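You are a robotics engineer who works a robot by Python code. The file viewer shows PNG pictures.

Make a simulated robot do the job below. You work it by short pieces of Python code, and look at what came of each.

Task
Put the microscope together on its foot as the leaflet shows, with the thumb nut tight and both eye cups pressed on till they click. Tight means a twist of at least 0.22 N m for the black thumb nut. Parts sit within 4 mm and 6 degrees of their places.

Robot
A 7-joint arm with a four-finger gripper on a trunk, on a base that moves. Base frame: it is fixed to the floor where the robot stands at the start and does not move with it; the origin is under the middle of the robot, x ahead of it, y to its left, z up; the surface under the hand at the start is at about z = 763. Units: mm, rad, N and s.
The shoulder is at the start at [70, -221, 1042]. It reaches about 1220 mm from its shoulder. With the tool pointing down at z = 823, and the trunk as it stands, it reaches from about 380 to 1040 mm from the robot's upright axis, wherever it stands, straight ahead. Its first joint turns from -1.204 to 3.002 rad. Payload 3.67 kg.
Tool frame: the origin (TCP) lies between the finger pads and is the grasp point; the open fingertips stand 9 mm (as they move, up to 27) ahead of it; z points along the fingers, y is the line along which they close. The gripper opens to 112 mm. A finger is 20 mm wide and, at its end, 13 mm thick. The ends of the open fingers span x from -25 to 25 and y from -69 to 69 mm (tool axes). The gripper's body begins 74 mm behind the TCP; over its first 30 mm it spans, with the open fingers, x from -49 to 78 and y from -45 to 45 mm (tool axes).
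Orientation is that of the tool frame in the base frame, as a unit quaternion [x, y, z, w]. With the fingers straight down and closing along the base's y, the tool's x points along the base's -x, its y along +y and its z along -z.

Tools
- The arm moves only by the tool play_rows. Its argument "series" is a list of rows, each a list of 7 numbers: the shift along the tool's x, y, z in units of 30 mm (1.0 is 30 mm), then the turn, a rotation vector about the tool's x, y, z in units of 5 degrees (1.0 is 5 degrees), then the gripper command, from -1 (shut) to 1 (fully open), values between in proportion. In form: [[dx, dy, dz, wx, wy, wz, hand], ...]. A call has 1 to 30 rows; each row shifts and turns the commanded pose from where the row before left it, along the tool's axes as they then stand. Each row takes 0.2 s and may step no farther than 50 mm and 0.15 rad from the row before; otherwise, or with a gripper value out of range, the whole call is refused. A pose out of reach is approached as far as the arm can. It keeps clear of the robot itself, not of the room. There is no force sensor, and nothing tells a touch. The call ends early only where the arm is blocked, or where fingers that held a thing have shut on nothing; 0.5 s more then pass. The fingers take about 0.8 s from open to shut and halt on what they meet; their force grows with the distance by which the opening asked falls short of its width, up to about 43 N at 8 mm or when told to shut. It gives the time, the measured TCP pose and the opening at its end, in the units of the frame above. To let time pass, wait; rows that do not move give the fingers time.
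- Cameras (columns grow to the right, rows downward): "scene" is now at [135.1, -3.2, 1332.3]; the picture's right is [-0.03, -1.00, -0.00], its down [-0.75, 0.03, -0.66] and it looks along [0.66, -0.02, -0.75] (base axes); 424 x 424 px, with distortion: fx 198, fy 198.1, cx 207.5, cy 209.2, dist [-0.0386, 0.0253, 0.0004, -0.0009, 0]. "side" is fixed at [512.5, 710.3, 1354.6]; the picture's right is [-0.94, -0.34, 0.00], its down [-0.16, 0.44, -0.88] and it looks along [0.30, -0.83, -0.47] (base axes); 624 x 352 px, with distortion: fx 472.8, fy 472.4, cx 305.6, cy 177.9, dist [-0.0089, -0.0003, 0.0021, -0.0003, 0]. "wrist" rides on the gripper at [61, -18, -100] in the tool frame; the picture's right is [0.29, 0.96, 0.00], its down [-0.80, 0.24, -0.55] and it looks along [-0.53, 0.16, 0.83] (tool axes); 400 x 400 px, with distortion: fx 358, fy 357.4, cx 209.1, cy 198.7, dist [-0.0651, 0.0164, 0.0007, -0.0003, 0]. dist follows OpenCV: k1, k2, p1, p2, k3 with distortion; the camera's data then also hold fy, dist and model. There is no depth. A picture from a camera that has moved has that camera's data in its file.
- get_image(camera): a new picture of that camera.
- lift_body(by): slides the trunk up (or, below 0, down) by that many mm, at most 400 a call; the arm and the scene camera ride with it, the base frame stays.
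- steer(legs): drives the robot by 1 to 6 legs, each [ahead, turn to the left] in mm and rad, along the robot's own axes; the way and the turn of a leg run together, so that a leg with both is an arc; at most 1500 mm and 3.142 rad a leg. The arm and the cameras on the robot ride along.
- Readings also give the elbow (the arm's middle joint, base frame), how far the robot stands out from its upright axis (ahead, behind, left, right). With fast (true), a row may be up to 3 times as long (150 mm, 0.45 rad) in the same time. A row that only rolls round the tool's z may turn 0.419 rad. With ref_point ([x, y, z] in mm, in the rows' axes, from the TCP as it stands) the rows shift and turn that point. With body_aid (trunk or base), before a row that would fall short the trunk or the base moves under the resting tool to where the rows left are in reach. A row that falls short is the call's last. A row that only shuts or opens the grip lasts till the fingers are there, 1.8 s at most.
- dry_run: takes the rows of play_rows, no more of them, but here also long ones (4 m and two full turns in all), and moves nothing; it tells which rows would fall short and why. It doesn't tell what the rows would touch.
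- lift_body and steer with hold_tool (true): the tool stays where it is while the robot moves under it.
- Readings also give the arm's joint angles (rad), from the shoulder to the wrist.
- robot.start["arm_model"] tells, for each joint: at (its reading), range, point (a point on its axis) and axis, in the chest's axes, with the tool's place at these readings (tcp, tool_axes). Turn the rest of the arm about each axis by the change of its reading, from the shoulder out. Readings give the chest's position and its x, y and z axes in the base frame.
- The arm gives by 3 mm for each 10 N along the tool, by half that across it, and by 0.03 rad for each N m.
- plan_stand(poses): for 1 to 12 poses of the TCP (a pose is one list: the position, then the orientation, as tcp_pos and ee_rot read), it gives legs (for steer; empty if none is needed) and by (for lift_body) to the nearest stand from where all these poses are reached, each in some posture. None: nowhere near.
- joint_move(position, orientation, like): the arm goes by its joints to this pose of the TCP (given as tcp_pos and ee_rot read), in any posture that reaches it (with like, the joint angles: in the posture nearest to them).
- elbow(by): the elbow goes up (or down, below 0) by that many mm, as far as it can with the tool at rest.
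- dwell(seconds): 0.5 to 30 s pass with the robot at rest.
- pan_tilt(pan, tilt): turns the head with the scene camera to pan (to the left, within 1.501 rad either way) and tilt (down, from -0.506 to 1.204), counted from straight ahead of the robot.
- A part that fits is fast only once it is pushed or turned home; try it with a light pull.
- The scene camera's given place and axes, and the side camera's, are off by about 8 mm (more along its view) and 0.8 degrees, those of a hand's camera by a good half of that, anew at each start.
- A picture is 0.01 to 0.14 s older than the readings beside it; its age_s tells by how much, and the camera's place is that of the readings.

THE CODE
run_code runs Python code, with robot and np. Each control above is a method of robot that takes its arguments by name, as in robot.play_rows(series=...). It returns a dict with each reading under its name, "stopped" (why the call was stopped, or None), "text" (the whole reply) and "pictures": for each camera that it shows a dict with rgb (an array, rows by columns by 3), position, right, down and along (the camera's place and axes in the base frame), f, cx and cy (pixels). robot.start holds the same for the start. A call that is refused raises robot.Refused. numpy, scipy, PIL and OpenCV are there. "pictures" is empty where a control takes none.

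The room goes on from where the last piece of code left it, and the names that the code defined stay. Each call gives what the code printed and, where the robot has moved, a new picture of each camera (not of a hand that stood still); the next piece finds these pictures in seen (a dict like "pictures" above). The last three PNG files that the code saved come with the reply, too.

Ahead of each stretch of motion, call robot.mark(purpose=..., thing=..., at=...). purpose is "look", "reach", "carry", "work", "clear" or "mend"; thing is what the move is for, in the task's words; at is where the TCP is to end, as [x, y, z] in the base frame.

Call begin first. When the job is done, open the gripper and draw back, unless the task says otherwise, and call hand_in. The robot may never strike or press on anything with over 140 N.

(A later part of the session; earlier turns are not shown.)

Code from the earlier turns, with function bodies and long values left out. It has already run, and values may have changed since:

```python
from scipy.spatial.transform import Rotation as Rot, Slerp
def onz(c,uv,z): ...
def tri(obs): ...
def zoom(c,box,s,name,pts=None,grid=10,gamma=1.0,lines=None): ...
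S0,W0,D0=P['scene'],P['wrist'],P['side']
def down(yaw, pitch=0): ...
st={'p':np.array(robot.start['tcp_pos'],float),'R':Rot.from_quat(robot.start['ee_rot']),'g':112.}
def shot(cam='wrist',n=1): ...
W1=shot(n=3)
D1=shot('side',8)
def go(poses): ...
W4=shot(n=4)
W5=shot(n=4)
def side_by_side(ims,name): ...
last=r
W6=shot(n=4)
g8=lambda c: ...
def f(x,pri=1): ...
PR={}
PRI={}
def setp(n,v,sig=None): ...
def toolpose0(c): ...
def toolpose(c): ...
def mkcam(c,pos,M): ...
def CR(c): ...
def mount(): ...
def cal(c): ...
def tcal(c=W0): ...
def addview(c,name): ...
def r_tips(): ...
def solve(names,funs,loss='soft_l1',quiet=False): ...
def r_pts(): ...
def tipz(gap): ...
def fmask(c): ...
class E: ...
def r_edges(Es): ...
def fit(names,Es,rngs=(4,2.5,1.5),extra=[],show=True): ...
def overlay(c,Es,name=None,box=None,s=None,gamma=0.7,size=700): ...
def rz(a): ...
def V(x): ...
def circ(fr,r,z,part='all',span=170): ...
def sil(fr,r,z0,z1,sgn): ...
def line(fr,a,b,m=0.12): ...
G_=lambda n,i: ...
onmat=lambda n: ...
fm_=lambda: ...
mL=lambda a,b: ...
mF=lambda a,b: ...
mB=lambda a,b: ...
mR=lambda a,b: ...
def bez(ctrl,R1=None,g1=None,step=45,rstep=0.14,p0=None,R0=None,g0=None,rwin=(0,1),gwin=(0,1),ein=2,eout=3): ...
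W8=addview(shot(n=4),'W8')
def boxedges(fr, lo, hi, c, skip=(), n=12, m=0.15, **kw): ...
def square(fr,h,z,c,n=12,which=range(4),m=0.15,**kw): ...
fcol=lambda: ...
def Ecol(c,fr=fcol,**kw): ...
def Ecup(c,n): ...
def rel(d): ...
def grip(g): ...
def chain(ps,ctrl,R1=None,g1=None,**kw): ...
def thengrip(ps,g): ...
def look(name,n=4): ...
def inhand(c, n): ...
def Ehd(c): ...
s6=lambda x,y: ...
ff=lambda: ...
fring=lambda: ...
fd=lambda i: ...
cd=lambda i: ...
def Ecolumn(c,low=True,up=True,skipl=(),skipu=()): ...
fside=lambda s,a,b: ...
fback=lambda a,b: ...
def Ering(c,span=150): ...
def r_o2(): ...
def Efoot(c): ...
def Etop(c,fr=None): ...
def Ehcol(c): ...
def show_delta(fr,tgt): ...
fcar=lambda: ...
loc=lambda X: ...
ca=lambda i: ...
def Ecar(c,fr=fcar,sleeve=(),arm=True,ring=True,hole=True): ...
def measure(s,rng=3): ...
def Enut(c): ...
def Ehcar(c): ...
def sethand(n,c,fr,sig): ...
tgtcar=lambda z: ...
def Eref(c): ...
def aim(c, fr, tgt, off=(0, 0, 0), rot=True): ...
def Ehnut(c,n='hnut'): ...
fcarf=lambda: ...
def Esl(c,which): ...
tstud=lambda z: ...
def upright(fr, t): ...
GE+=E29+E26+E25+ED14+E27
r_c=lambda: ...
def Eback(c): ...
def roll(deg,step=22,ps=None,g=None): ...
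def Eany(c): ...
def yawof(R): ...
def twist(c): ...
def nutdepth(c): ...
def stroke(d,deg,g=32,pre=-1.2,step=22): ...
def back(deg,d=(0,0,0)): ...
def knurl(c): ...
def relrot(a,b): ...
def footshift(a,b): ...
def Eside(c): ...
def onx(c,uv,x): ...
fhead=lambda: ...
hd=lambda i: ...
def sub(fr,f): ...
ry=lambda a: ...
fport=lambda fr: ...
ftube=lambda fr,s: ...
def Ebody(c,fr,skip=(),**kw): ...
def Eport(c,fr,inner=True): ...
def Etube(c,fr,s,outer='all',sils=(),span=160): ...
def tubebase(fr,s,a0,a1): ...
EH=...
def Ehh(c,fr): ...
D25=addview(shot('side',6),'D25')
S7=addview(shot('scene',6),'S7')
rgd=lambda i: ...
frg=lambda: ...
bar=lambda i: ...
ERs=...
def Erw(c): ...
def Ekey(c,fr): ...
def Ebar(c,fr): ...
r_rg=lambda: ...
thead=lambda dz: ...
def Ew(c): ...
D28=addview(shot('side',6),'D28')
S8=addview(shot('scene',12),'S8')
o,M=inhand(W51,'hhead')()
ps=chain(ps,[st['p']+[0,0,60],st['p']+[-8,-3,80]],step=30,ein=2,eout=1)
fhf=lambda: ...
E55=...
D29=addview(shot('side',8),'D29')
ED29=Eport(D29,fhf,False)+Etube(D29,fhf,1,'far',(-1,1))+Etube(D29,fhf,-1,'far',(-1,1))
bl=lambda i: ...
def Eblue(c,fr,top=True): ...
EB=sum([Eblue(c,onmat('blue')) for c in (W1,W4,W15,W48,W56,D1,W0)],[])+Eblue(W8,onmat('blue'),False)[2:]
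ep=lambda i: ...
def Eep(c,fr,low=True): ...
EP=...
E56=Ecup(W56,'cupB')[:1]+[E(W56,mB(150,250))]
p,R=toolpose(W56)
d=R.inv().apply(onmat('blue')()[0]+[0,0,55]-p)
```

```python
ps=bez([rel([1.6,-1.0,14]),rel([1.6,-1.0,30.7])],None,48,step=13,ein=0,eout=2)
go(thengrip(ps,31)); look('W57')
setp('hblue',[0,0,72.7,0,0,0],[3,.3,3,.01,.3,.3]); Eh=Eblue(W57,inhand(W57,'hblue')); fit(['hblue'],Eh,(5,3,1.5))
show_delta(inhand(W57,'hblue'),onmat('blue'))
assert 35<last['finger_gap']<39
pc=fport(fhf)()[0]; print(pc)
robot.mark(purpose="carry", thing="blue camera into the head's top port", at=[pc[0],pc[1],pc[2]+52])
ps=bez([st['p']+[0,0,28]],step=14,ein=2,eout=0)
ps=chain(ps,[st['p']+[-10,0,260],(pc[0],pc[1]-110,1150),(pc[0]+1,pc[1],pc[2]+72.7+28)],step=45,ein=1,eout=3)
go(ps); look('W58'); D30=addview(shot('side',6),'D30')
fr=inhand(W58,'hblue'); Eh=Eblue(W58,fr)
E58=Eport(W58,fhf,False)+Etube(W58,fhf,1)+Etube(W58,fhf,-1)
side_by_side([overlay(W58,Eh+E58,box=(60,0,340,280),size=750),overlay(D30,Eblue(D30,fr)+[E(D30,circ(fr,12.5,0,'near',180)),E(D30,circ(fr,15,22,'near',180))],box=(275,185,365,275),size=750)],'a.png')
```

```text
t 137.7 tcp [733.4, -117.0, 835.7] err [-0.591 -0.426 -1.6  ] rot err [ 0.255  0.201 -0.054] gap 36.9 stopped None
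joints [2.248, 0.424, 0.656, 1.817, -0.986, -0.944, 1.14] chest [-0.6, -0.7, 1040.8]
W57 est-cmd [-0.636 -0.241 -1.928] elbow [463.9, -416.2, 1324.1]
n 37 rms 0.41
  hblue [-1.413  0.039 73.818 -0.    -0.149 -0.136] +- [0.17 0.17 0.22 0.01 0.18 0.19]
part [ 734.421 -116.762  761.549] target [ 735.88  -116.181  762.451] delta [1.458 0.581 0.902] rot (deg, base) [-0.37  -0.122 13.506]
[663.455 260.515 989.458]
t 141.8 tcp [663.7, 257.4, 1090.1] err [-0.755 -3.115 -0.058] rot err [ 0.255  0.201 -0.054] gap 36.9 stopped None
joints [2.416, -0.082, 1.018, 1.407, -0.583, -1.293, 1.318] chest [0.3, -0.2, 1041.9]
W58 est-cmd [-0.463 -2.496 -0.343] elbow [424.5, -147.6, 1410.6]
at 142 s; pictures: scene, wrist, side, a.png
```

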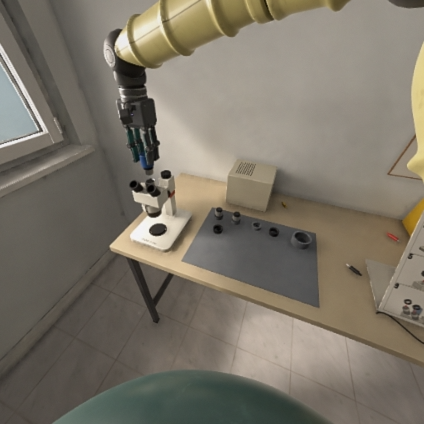

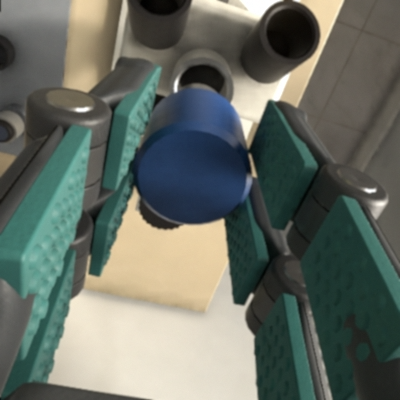

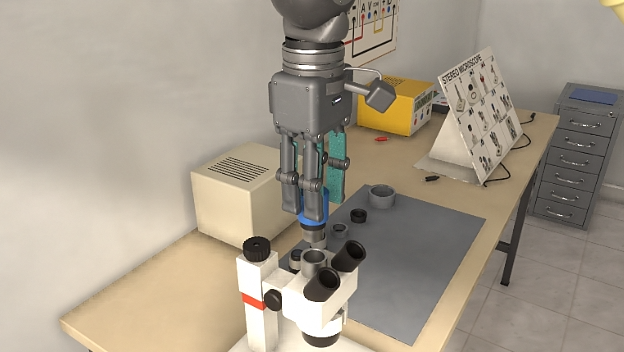

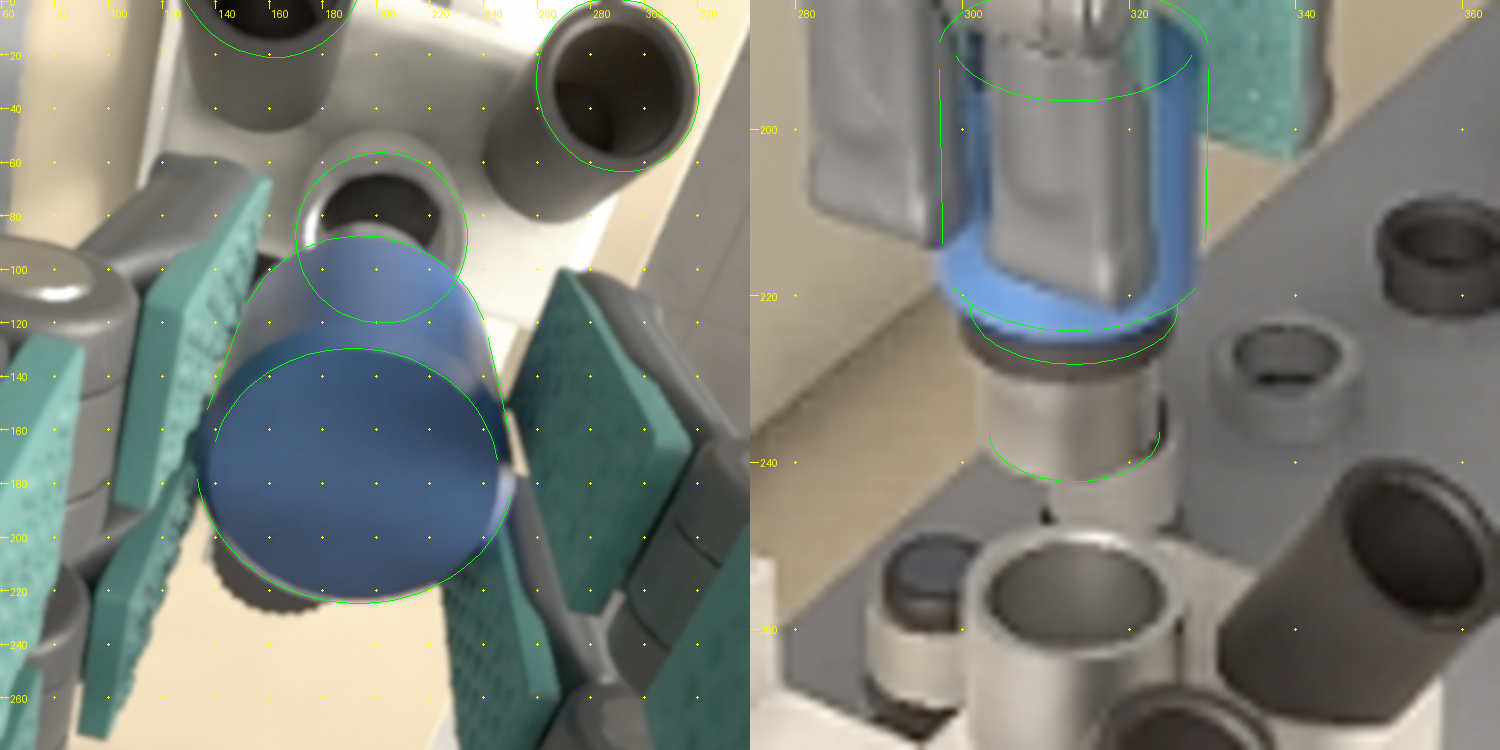

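```python
ED29=Eport(D29,fhf,False)+Etube(D29,fhf,1,'far',(-1,1))+Etube(D29,fhf,-1,'far',(-1,1))
Eside_all=[e for e in GE+EH+EB+ERs if e.c['cam']=='side']+ED29
fit(['side'],Eside_all,(2,1.5))
def Etop2(c): return [E(c,circ(fport(fhf),G_('hd',6),0,(-110,60)),20,minmag=2.5),E(c,circ(fport(fhf),G_('hd',7),0,(-60,30)),10,sig=2)]+Etube(c,fhf,-1,(-110,60),(-1,1))+Etube(c,fhf,1,None,(-1,1))+[E(c,tubebase(fhf,-1,70,250),14),E(c,tubebase(fhf,1,110,250),14)]
E58=Etop2(W58)[:1]+Etop2(W58)[2:]; fit(['v_W58'],E58,(4,2,1.5))
setp('hblue',PR['hblue'],[3,.3,3,.01,.3,.5]); setp('spg',[12.5,0],[.5,1])
Eh=Eblue(W58,fr)+[E(D30,sil(fr,G_('spg',0),3,16,k),8) for k in (1,-1)]+[E(W58,circ(fr,G_('spg',0),G_('spg',1),'near',50),8),E(D30,circ(fr,G_('spg',0),G_('spg',1),'near',150),12)]
fit(['hblue','spg'],Eh,(2.5,1.5))
tp=lambda dz:(fport(fhf)()[0]+[0,0,dz],fport(fhf)()[1])
show_delta(fr,upright(fr,tp(0)))
p1,R1=aim(W58,fr,upright(fr,tp(3)),off=(0,-0.6,0))
go(bez([[p1[0],p1[1],st['p'][2]-10],p1],R1,step=11,ein=0,eout=2)); look('W59'); D31=addview(shot('side',6),'D31')
fr=inhand(W59,'hblue'); E59=Etop2(W59)[:1]+Etop2(W59)[2:]; fit(['v_W59'],E59,(4,2,1.5)); show_delta(fr,upright(fr,tp(0)))
side_by_side([overlay(W59,E59,box=(100,0,340,160),size=900),overlay(D31,[E(D31,sil(fr,G_('spg',0),0,16,k),8) for k in (1,-1)]+Eport(D31,fhf),box=(285,215,345,275),size=600)],'a.png')
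```

```text
n 1301 rms 0.7
  side [ 5.314  2.922 -3.081  0.117 -0.506  0.489] +- [0.28 0.28 0.36 0.02 0.02 0.03]
n 87 rms 0.89
  v_W58 [-0.31   0.441 -0.429  0.003 -0.096  0.122] +- [0.21 0.21 0.23 0.1  0.11 0.09]
n 76 rms 0.73
  hblue [-1.373 -0.034 73.572 -0.    -0.149 -0.183] +- [0.13 0.14 0.22 0.01 0.16 0.18]
  spg [12.301  0.485] +- [0.15 0.4 ]
part [ 664.803  258.421 1015.808] target [663.455 260.515 989.458] delta [ -1.347   2.094 -26.35 ] rot (deg, base) [-0.42  -0.162 -0.001]
t 143.0 tcp [662.2, 262.0, 1066.9] err [-0.7   -0.549  0.098] rot err [ 0.266 -0.166  0.063] gap 36.9 stopped None
joints [2.41, -0.096, 0.998, 1.431, -0.59, -1.251, 1.33] chest [0.4, -0.1, 1041.9]
W59 est-cmd [-0.807 -0.234 -0.527] elbow [430.2, -141.9, 1411.3]
n 99 rms 0.83
  v_W59 [-0.405 -0.329 -0.539 -0.058 -0.025  0.081] +- [0.16 0.17 0.18 0.1  0.11 0.08]
part [663.461 261.387 992.174] target [663.455 260.515 989.458] delta [-0.005 -0.872 -2.716] rot (deg, base) [ 0.015  0.346 -0.   ]
at 143 s; pictures: scene, wrist, side, a.png
```

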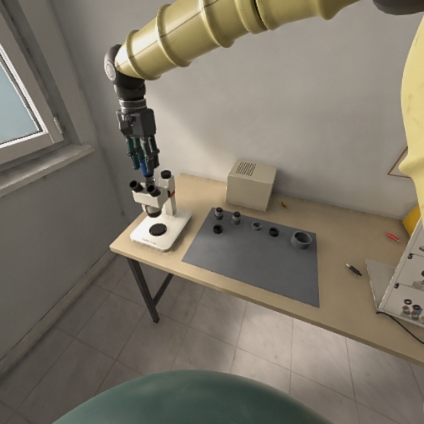

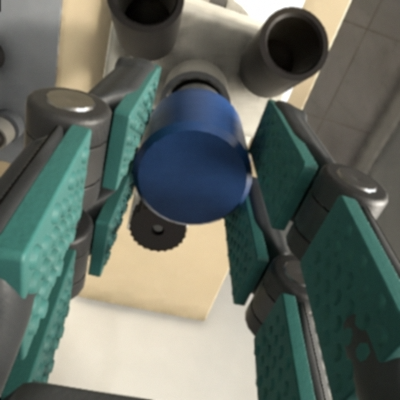

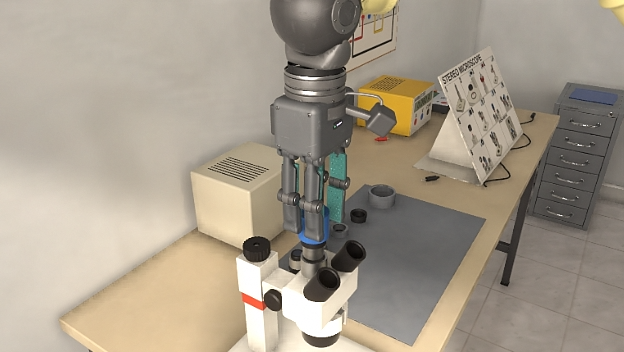

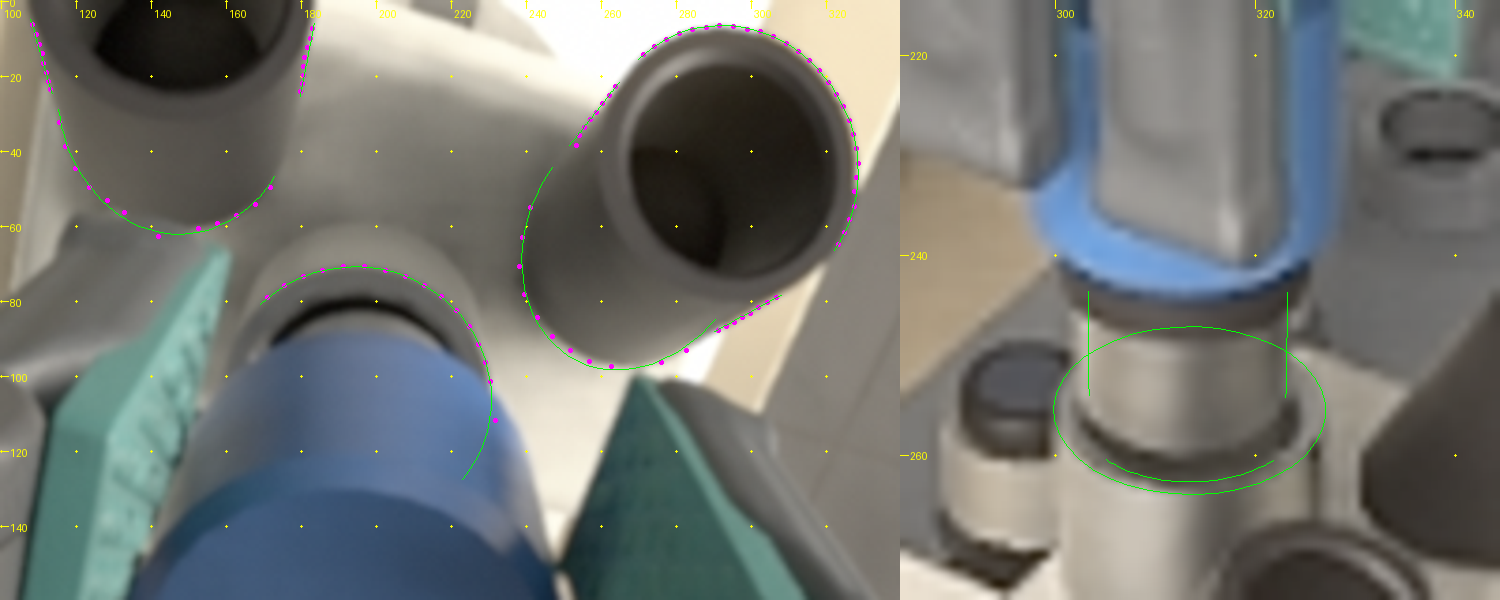

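```python
d=np.array([-0.2,-0.7,0])
go(bez([st['p']+d+[0,0,-1],st['p']+d+[0,0,-10]],step=4,ein=0,eout=0))
if last['tcp_pos'][2]-st['p'][2]<3:
    go(bez([st['p']+[0,0,-14]],step=6,ein=0,eout=1))
look('W60'); D32=addview(shot('side',6),'D32')
fr=inhand(W60,'hblue'); E60=Etop2(W60)[2:]; fit(['v_W60'],E60,(4,2,1.5)); show_delta(fr,upright(fr,tp(0)))
side_by_side([overlay(W60,E60+Eblue(W60,fr),box=(80,0,360,240),size=800),zoom(D32,(285,225,345,285),11,None)],'a.png')
```

```text
t 143.9 tcp [661.2, 261.3, 1057.4] err [-1.5   -0.549  0.598] rot err [ 0.293  0.061 -0.052] gap 36.9 stopped None
joints [2.395, -0.093, 1.004, 1.442, -0.607, -1.243, 1.34] chest [0.1, -0.9, 1041.4]
t 144.9 tcp [662.1, 261.2, 1044.4] err [-0.6   -0.649  1.598] rot err [ 0.166 -0.039  0.062] gap 36.9 stopped None
joints [2.391, -0.099, 0.993, 1.456, -0.611, -1.22, 1.346] chest [-0.2, -0.9, 1041.4]
W60 est-cmd [-1.196 -0.185  0.662] elbow [436.5, -141.1, 1404.5]
n 74 rms 0.75
  v_W60 [-0.309 -0.094 -0.245 -0.019  0.007 -0.024] +- [0.14 0.14 0.16 0.11 0.11 0.1 ]
part [662.792 260.88  969.654] target [663.455 260.515 989.458] delta [ 0.663 -0.365 19.804] rot (deg, base) [0.085 0.21  0.   ]
at 145 s; pictures: scene, wrist, side, a.png
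```

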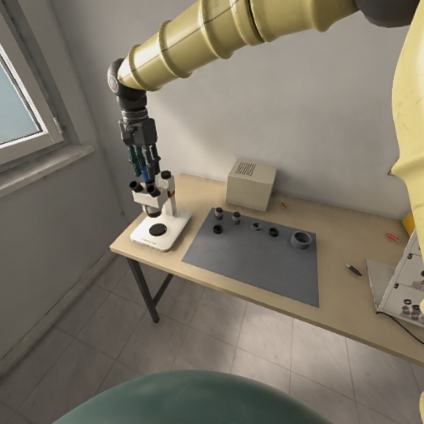

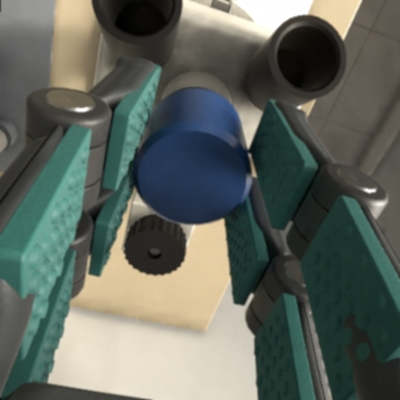

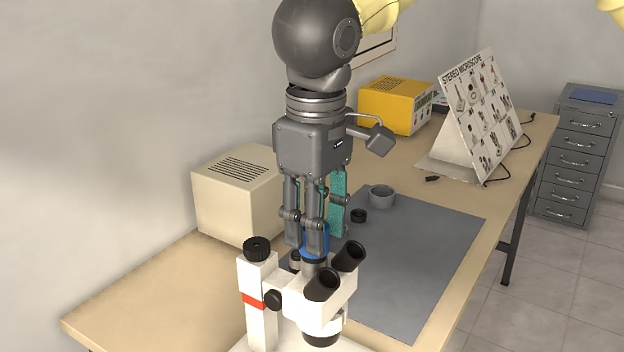

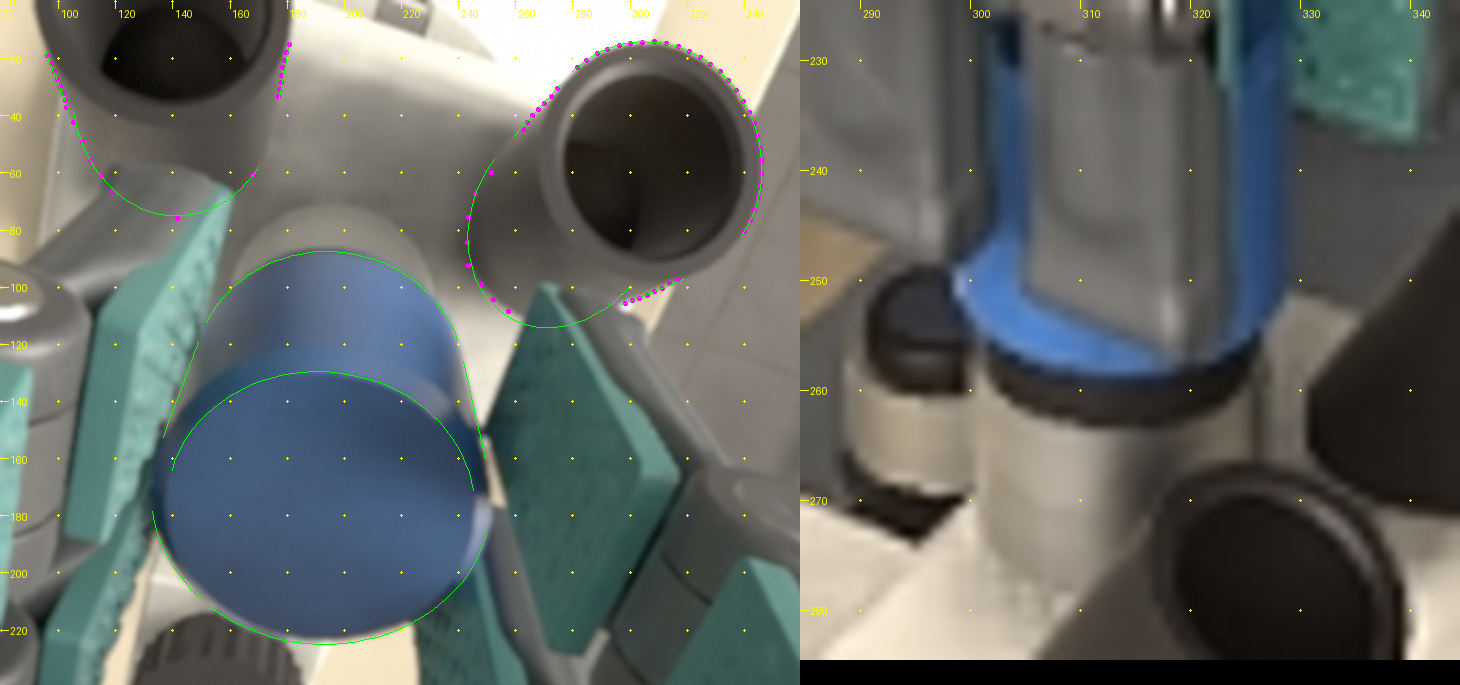

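```python
print('box corner',onz(cal(W56),(122,229),762),onz(cal(W56),(250,256),762))
robot.mark(purpose="clear", thing="blue camera", at=[665,250,1085])
ps=chain(grip(48),[st['p']+[0,0,28]],step=18,ein=1,eout=0)
go(ps)
robot.mark(purpose="reach", thing="first eyepiece", at=[*PR['ep2'],814])
go(bez([st['p']+[5,-60,90],(750,-33,1000),(PR['ep2'][0]-1,PR['ep2'][1],852)],down(-13.5),48,ein=1)); look('W61'); D33=addview(shot('side',8),'D33')
def Eep(c,fr,low=True,lens=True):
    out=[E(c,sil(fr,G_('epd',0),lambda:ep(1)+3,lambda:ep(2)-2,k),6,minmag=3) for k in (1,-1)]
    if low: out+=[E(c,circ(fr,G_('epd',0),G_('epd',1),'near',120),14,minmag=3)]
    out+=[E(c,circ(fr,G_('epd',3),G_('epd',2),'near',150),14,minmag=3),E(c,circ(fr,G_('epd',3),G_('epd',4),'far',100),14,minmag=3)]
    return out+([E(c,circ(fr,G_('epd',5),G_('epd',6)),20,sig=0.8)] if lens else [])
PR['epd'][5:]=[9.5,48]
E61=Eep(W61,onmat('ep2'))
side_by_side([overlay(W61,E61,box=(100,20,300,220),size=750),zoom(D33,(260,205,380,325),6.25,None)],'a.png')
```

```text
box corner [ 837.4   -163.981  762.   ] [858.009 -72.987 762.   ]
t 146.5 tcp [661.8, 261.2, 1072.4] err [-0.9   -0.649  1.598] rot err [ 0.166 -0.039 -0.052] gap 48.1 stopped None
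joints [2.414, -0.096, 1.002, 1.428, -0.588, -1.26, 1.328] chest [0.0, -0.7, 1041.3]
t 149.3 tcp [754.4, -35.5, 852.1] err [-0.262 -1.958  0.1  ] rot err [ 0.114 -0.013  0.06 ] gap 48.1 stopped None
joints [2.232, 0.281, 0.703, 1.717, -0.897, -0.96, 1.161] chest [-0.1, -0.9, 1041.1]
W61 est-cmd [-0.18  -1.929 -0.086] elbow [486.8, -341.0, 1329.8]
at 149 s; pictures: scene, wrist, side, a.png
```

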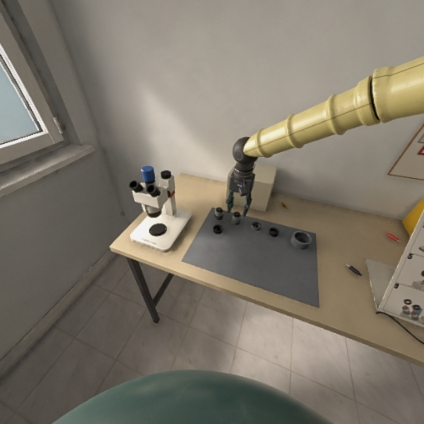

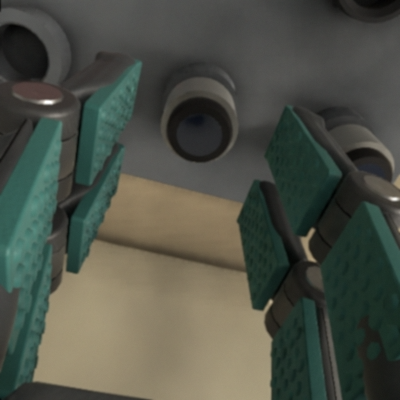

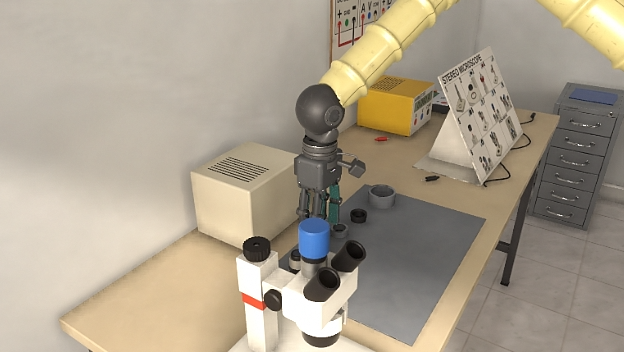

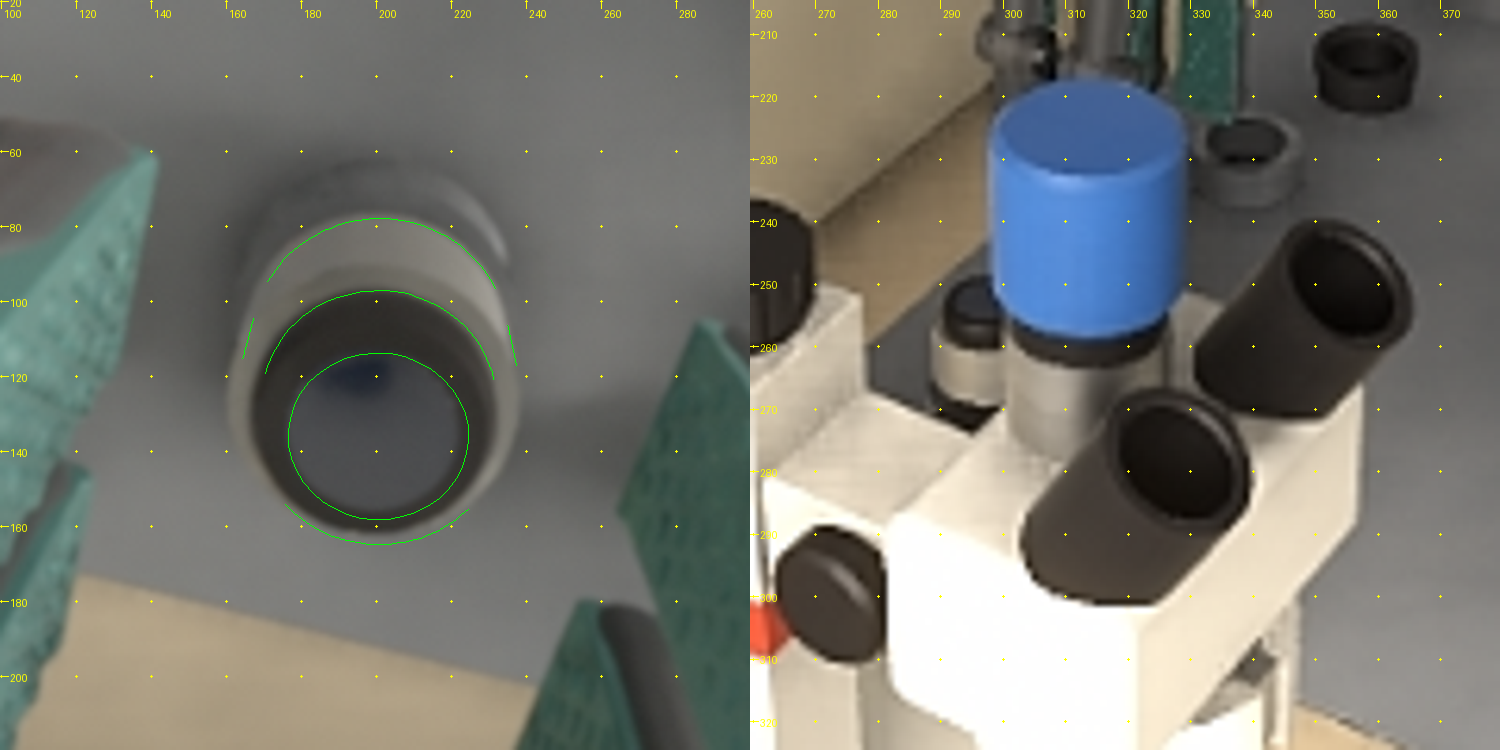

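```python
PR['epd'][4]=45; PRI['epd']=(PR['epd'].copy(),np.array([1,3,3,1,3,1,3.]))
EP=sum([Eep(c,onmat('ep2'),lens=False) for c in (W4,W48,W36,W38)]+[Eep(c,onmat('ep1'),lens=c in (W5,W6) if False else False) for c in (W5,W6,W36,W38)],[])+Eep(W8,onmat('ep2'))[:4]+[E(c,circ(onmat('ep1'),G_('epd',5),G_('epd',6),'near',150),12) for c in (W5,W6)]
E61=Eep(W61,onmat('ep2'))+[E(W61,mB(70,140))]
fit(['ep1','ep2','epd','v_W61'],EP+E61,(2.5,1.5))
p,R=toolpose(W61); d=R.inv().apply(onmat('ep2')()[0]+[0,0,30]-p); print('ep in tool',d)
dz=d[2]+30-(26.9+24.5)
ps=bez([rel([d[0],d[1],dz*.45]),rel([d[0],d[1],dz])],None,42,step=14,ein=0,eout=2)
go(thengrip(ps,24)); look('W62')
setp('hep',[0,0,51.4,0,0,0],[3,.3,3,.01,.3,.3]); Eh=Eep(W62,inhand(W62,'hep')); fit(['hep'],Eh,(5,3,1.5))
show_delta(inhand(W62,'hep'),onmat('ep2'))
overlay(W62,Eh,'a.png',box=(100,40,300,240),size=800)
```

```text
n 541 rms 0.86
  ep1 [773.964  39.147] +- [0.11 0.08]
  ep2 [755.674 -33.335] +- [0.07 0.07]
  epd [15.93  20.589 39.01  12.926 47.298  9.048 47.967] +- [0.05 0.1  0.14 0.08 0.12 0.07 0.15]
  v_W61 [0.37  0.792 1.171 0.007 0.146 0.043] +- [0.17 0.13 0.34 0.11 0.08 0.11]
ep in tool [-0.644  1.42  60.634]
t 151.6 tcp [755.3, -34.2, 811.9] err [-0.319 -1.889 -0.866] rot err [-0.328  0.154  0.06 ] gap 30.5 stopped None
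joints [2.185, 0.26, 0.682, 1.712, -0.927, -0.915, 1.18] chest [-0.1, -1.1, 1041.0]
W62 est-cmd [-0.436 -1.257 -1.059] elbow [498.7, -333.3, 1310.3]
n 59 rms 0.55
  hep [-0.368 -0.102 50.981  0.     0.139  0.05 ] +- [0.15 0.15 0.22 0.01 0.2  0.2 ]
part [755.381 -34.012 760.727] target [755.674 -33.335 762.451] delta [0.292 0.677 1.724] rot (deg, base) [ 0.44  -0.184 13.451]
at 152 s; pictures: scene, wrist, side, a.png
```

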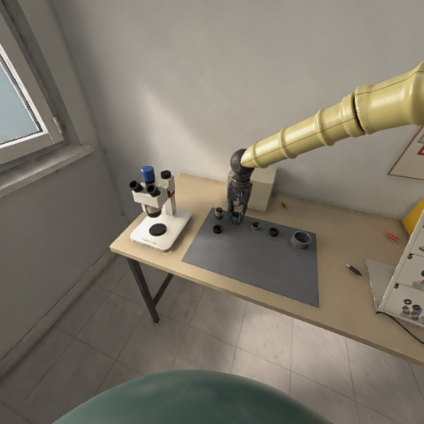

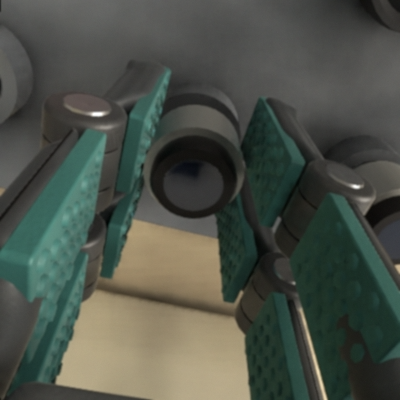

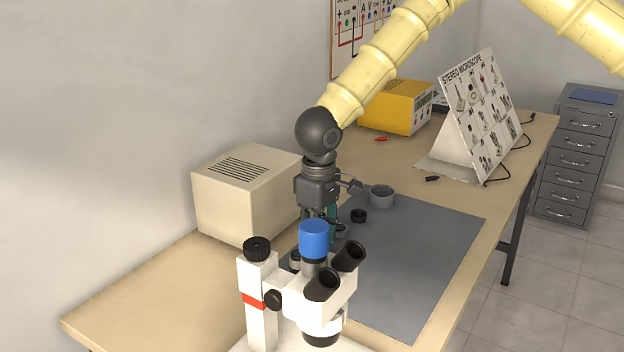

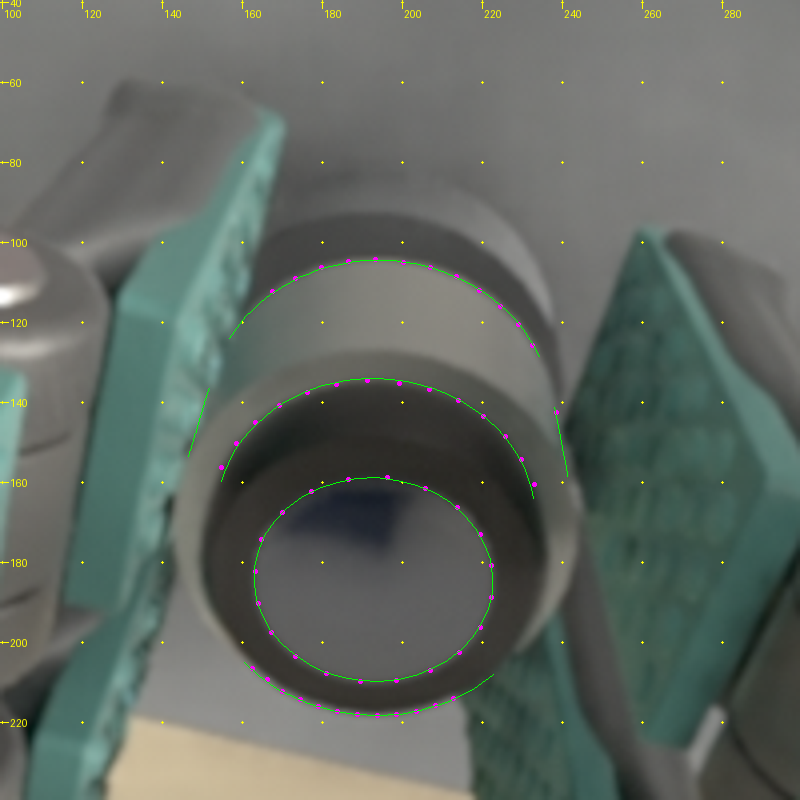

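```python
PR['hd'][11]=29.7
def Rtube(s,roll_=20): return Rot.from_matrix(ftube(fhf,s)()[1]@rz(s*roll_)@np.diag([1.,-1,-1]))
def tt(s,d): o,M=ftube(fhf,s)(); return o+M[:,2]*d,M
s=1
robot.mark(purpose="carry", thing="first eyepiece into the right tube", at=list(tt(s,31)[0]))
ps=bez([st['p']+[0,0,28]],step=14,ein=2,eout=0)
ps=chain(ps,[st['p']+[-10,0,230],tt(s,150)[0]+[0,-70,0],tt(s,51+25)[0]],Rtube(s),step=45,ein=1,eout=3,rwin=(0.1,0.92))
print(len(ps),ps[-1][0]); go(ps); look('W63'); D34=addview(shot('side',6),'D34')
fr=inhand(W63,'hep'); Eh=Eep(W63,fr)
E63=Etube(W63,fhf,1,'all',(-1,1))+Etube(W63,fhf,-1,'all',(-1,1))
side_by_side([overlay(W63,Eh+E63,box=(60,0,380,300),size=800),overlay(D34,[E(D34,circ(fr,11.5,0,'near',180)),E(D34,sil(fr,11.5,0,18,1)),E(D34,sil(fr,11.5,0,18,-1))]+Etube(D34,fhf,1),box=(325,180,415,270),size=700)],'a.png')
```

```text
16 [ 578.776  248.477 1060.378]
t 155.2 tcp [576.5, 246.6, 1061.5] err [-2.276 -1.877  1.122] rot err [ 0.093 -0.013 -0.077] gap 30.5 stopped None
joints [2.704, -0.157, 1.009, 1.826, -0.976, -0.998, 1.44] chest [0.0, -0.8, 1041.1]
W63 est-cmd [-2.401 -2.188  0.038] elbow [301.0, -108.0, 1493.0]
at 155 s; pictures: scene, wrist, side, a.png
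```

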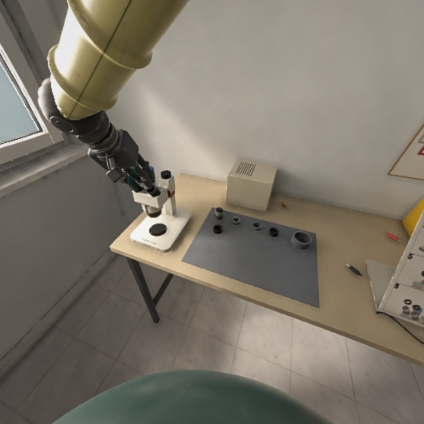

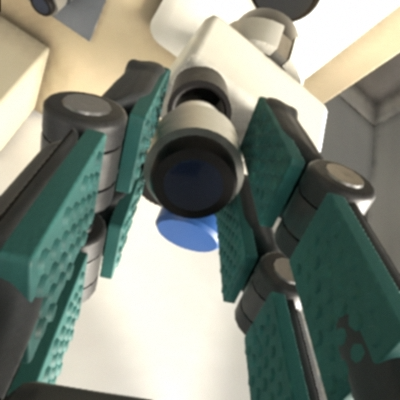

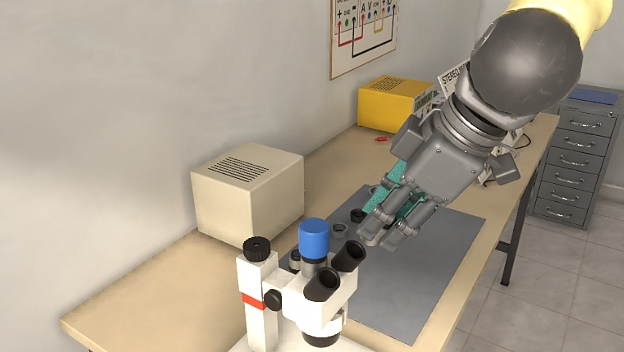

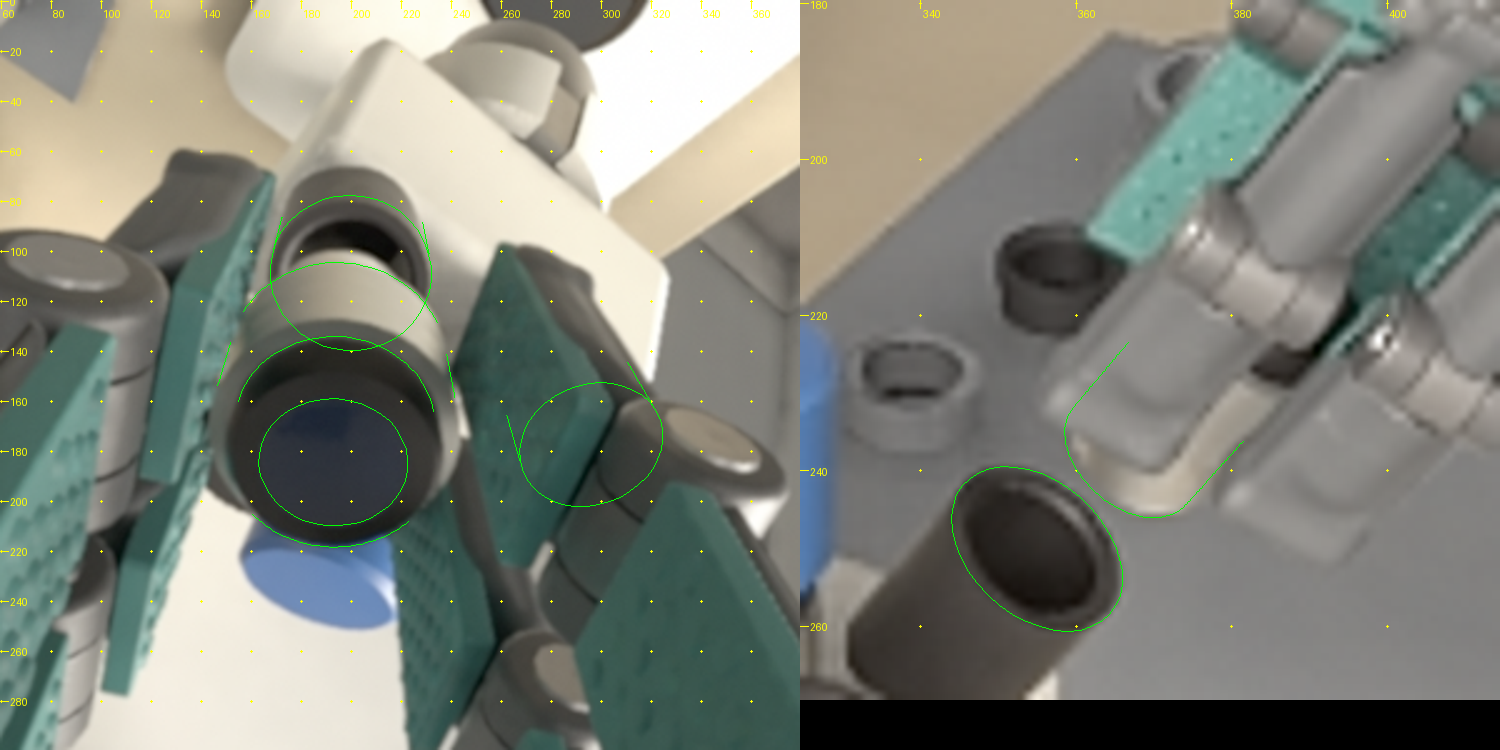

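```python
fbl=sub(fport(fhf),lambda:((0,0,-20),np.eye(3)))
def Etw(c,s,span=140):
    f=ftube(fhf,s); o,M=fhf(); v=f()[1].T@(cal(c)['position']-f()[0]); a=np.degrees(np.arctan2(v[1],v[0]))
    return [E(c,circ(f,G_('hd',12),0,'near',span),20,minmag=2.5),E(c,tubebase(fhf,s,a-55,a+55),16,minmag=3,sig=1.2),E(c,circ(fbl,G_('bld',0),G_('bld',2),'far',120),14,minmag=3,sig=1),E(c,mL(275,305),8),E(c,mB(3,40),8),E(c,fside(1,-70,10),12)]
def show_ax(fr,t):
    o,M=fr(); d=t[1].T@(o-t[0]); a=t[1].T@M[:,2]; print('part in target frame',d,'axis tilt deg',np.degrees(a[:2])); return d
E63=Etw(W63,1); fit(['v_W63'],E63,(3,1.5))
setp('hep',PR['hep'],[3,.3,3,.01,.3,.5]); setp('spe',[11.5,0.5],[.3,.7])
Eh=Eep(W63,fr)+[E(W63,circ(fr,G_('spe',0),G_('spe',1),'near',70),10)]; fit(['hep','spe'],Eh,(2,1.5))
show_ax(fr,tt(1,0))
p1,R1=aim(W63,fr,upright(fr,tt(1,3))); ax=tt(1,0)[1][:,2]; lat=(p1-st['p'])-ax*((p1-st['p'])@ax); p1=p1-0.25*lat
go(bez([p1+ax*12,p1],R1,step=11,ein=0,eout=2)); look('W64'); D35=addview(shot('side',6),'D35')
fr=inhand(W64,'hep'); E64=Etw(W64,1,110); fit(['v_W64'],E64,(3,1.5)); show_ax(fr,tt(1,0))
side_by_side([overlay(W63,Eh+E63,box=(40,0,400,260),size=750),overlay(W64,E64,box=(130,50,270,170),size=750)],'a.png')
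```

```text
n 73 rms 0.61
  v_W63 [ 0.088  0.153 -1.817 -0.183 -0.113  0.108] +- [0.24 0.13 0.27 0.06 0.06 0.08]
n 65 rms 0.63
  hep [-0.377 -0.167 50.851  0.     0.24  -0.002] +- [0.17 0.14 0.23 0.01 0.18 0.23]
  spe [11.156  1.148] +- [0.2  0.59]
part in target frame [ 1.99   2.618 24.481] axis tilt deg [ 0.091 -0.29 ]
t 156.3 tcp [590.4, 246.4, 1043.1] err [-0.506 -0.876  0.565] rot err [0.15  0.128 0.325] gap 30.5 stopped None
joints [2.676, -0.166, 0.984, 1.824, -1.0, -0.967, 1.445] chest [-0.2, -0.5, 1041.4]
W64 est-cmd [-1.001 -1.159 -0.064] elbow [316.0, -104.5, 1488.2]
n 69 rms 0.53
  v_W64 [ 0.19  -0.187 -1.601 -0.256 -0.051 -0.004] +- [0.21 0.12 0.23 0.06 0.06 0.08]
part in target frame [-0.535 -0.536  2.455] axis tilt deg [-0.139  0.106]
at 156 s; pictures: scene, wrist, side, a.png
```

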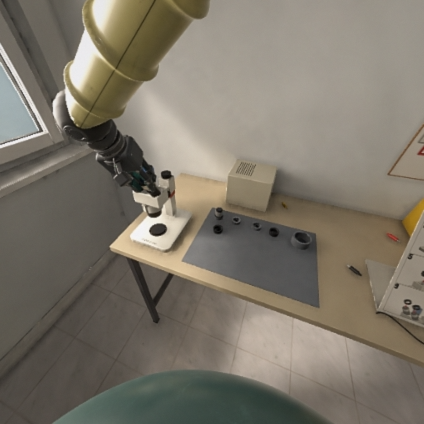

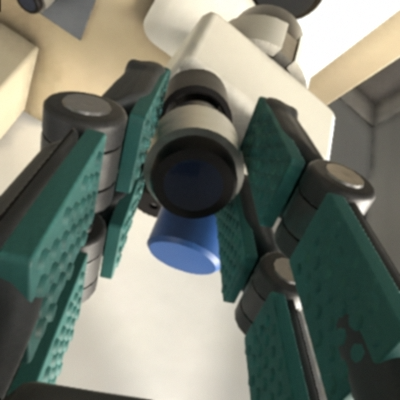

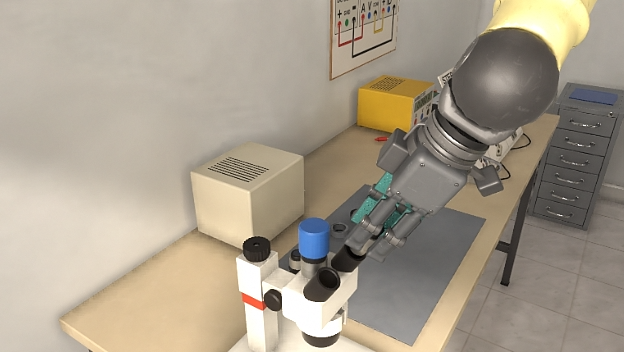

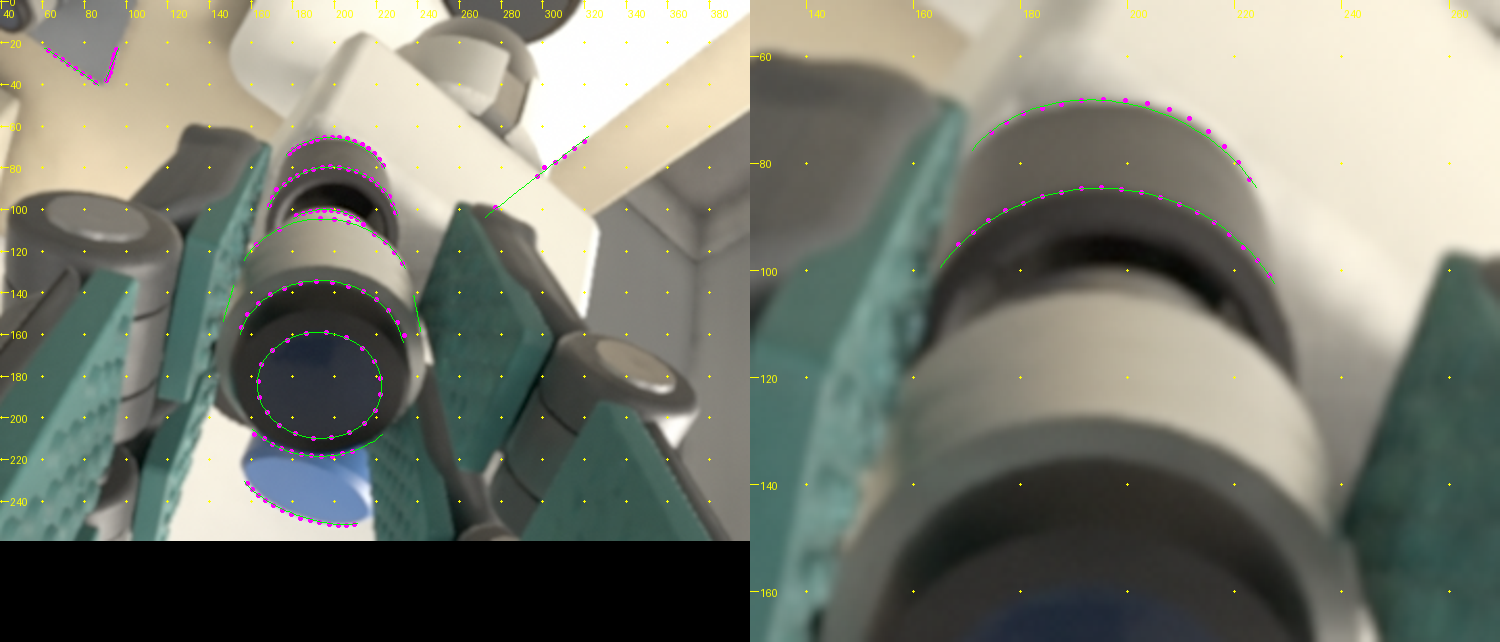

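```python
def axerr(ax): return float((np.array(last['tcp_pos'])-st['p'])@ax)
def insert(c,fr,s,depth,first=10):
    d=show_ax(fr,tt(s,0)); M=tt(s,0)[1]; ax=M[:,2]; lat=-M[:,:2]@d[:2]*0.9; e0=axerr(ax)
    go(bez([st['p']+lat-ax*1,st['p']+lat-ax*first],step=4,ein=0,eout=0))
    print('axial err',axerr(ax)-e0)
    if axerr(ax)-e0<3:
        go(bez([st['p']-ax*(d[2]+depth-first)],step=6,ein=0,eout=1)); print('axial err',axerr(ax)-e0)
insert(W64,fr,1,20.6+2)
look('W65'); D36=addview(shot('side',6),'D36')
fr=inhand(W65,'hep'); E65=Etw(W65,1,110)[1:]; fit(['v_W65'],E65,(3,1.5)); show_ax(fr,tt(1,0))
side_by_side([overlay(W65,E65+Eep(W65,fr),box=(60,0,360,320),size=750),zoom(D36,(305,205,395,295),8,None)],'a.png')
```

```text
part in target frame [-0.535 -0.536  2.455] axis tilt deg [-0.139  0.106]
t 157.2 tcp [596.5, 243.7, 1032.6] err [ 1.276 -2.    -1.028] rot err [0.144 0.238 0.317] gap 30.5 stopped None
joints [2.667, -0.175, 0.972, 1.822, -1.009, -0.951, 1.449] chest [0.0, -0.7, 1041.4]
axial err -2.378749813982462
t 158.3 tcp [600.8, 243.5, 1021.2] err [-1.711 -0.383  0.62 ] rot err [0.039 0.122 0.297] gap 30.5 stopped None
joints [2.653, -0.183, 0.956, 1.826, -1.026, -0.932, 1.461] chest [-0.1, 0.0, 1042.1]
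axial err 0.6903961546478908
W65 est-cmd [-1.518 -0.337 -0.015] elbow [327.3, -99.4, 1479.4]
n 52 rms 0.84
  v_W65 [ 1.176 -0.608 -1.613 -0.101 -0.088  0.058] +- [0.28 0.26 0.19 0.06 0.06 0.08]
part in target frame [ -0.452  -0.642 -22.745] axis tilt deg [-0.06   0.204]
at 158 s; pictures: scene, wrist, side, a.png
```

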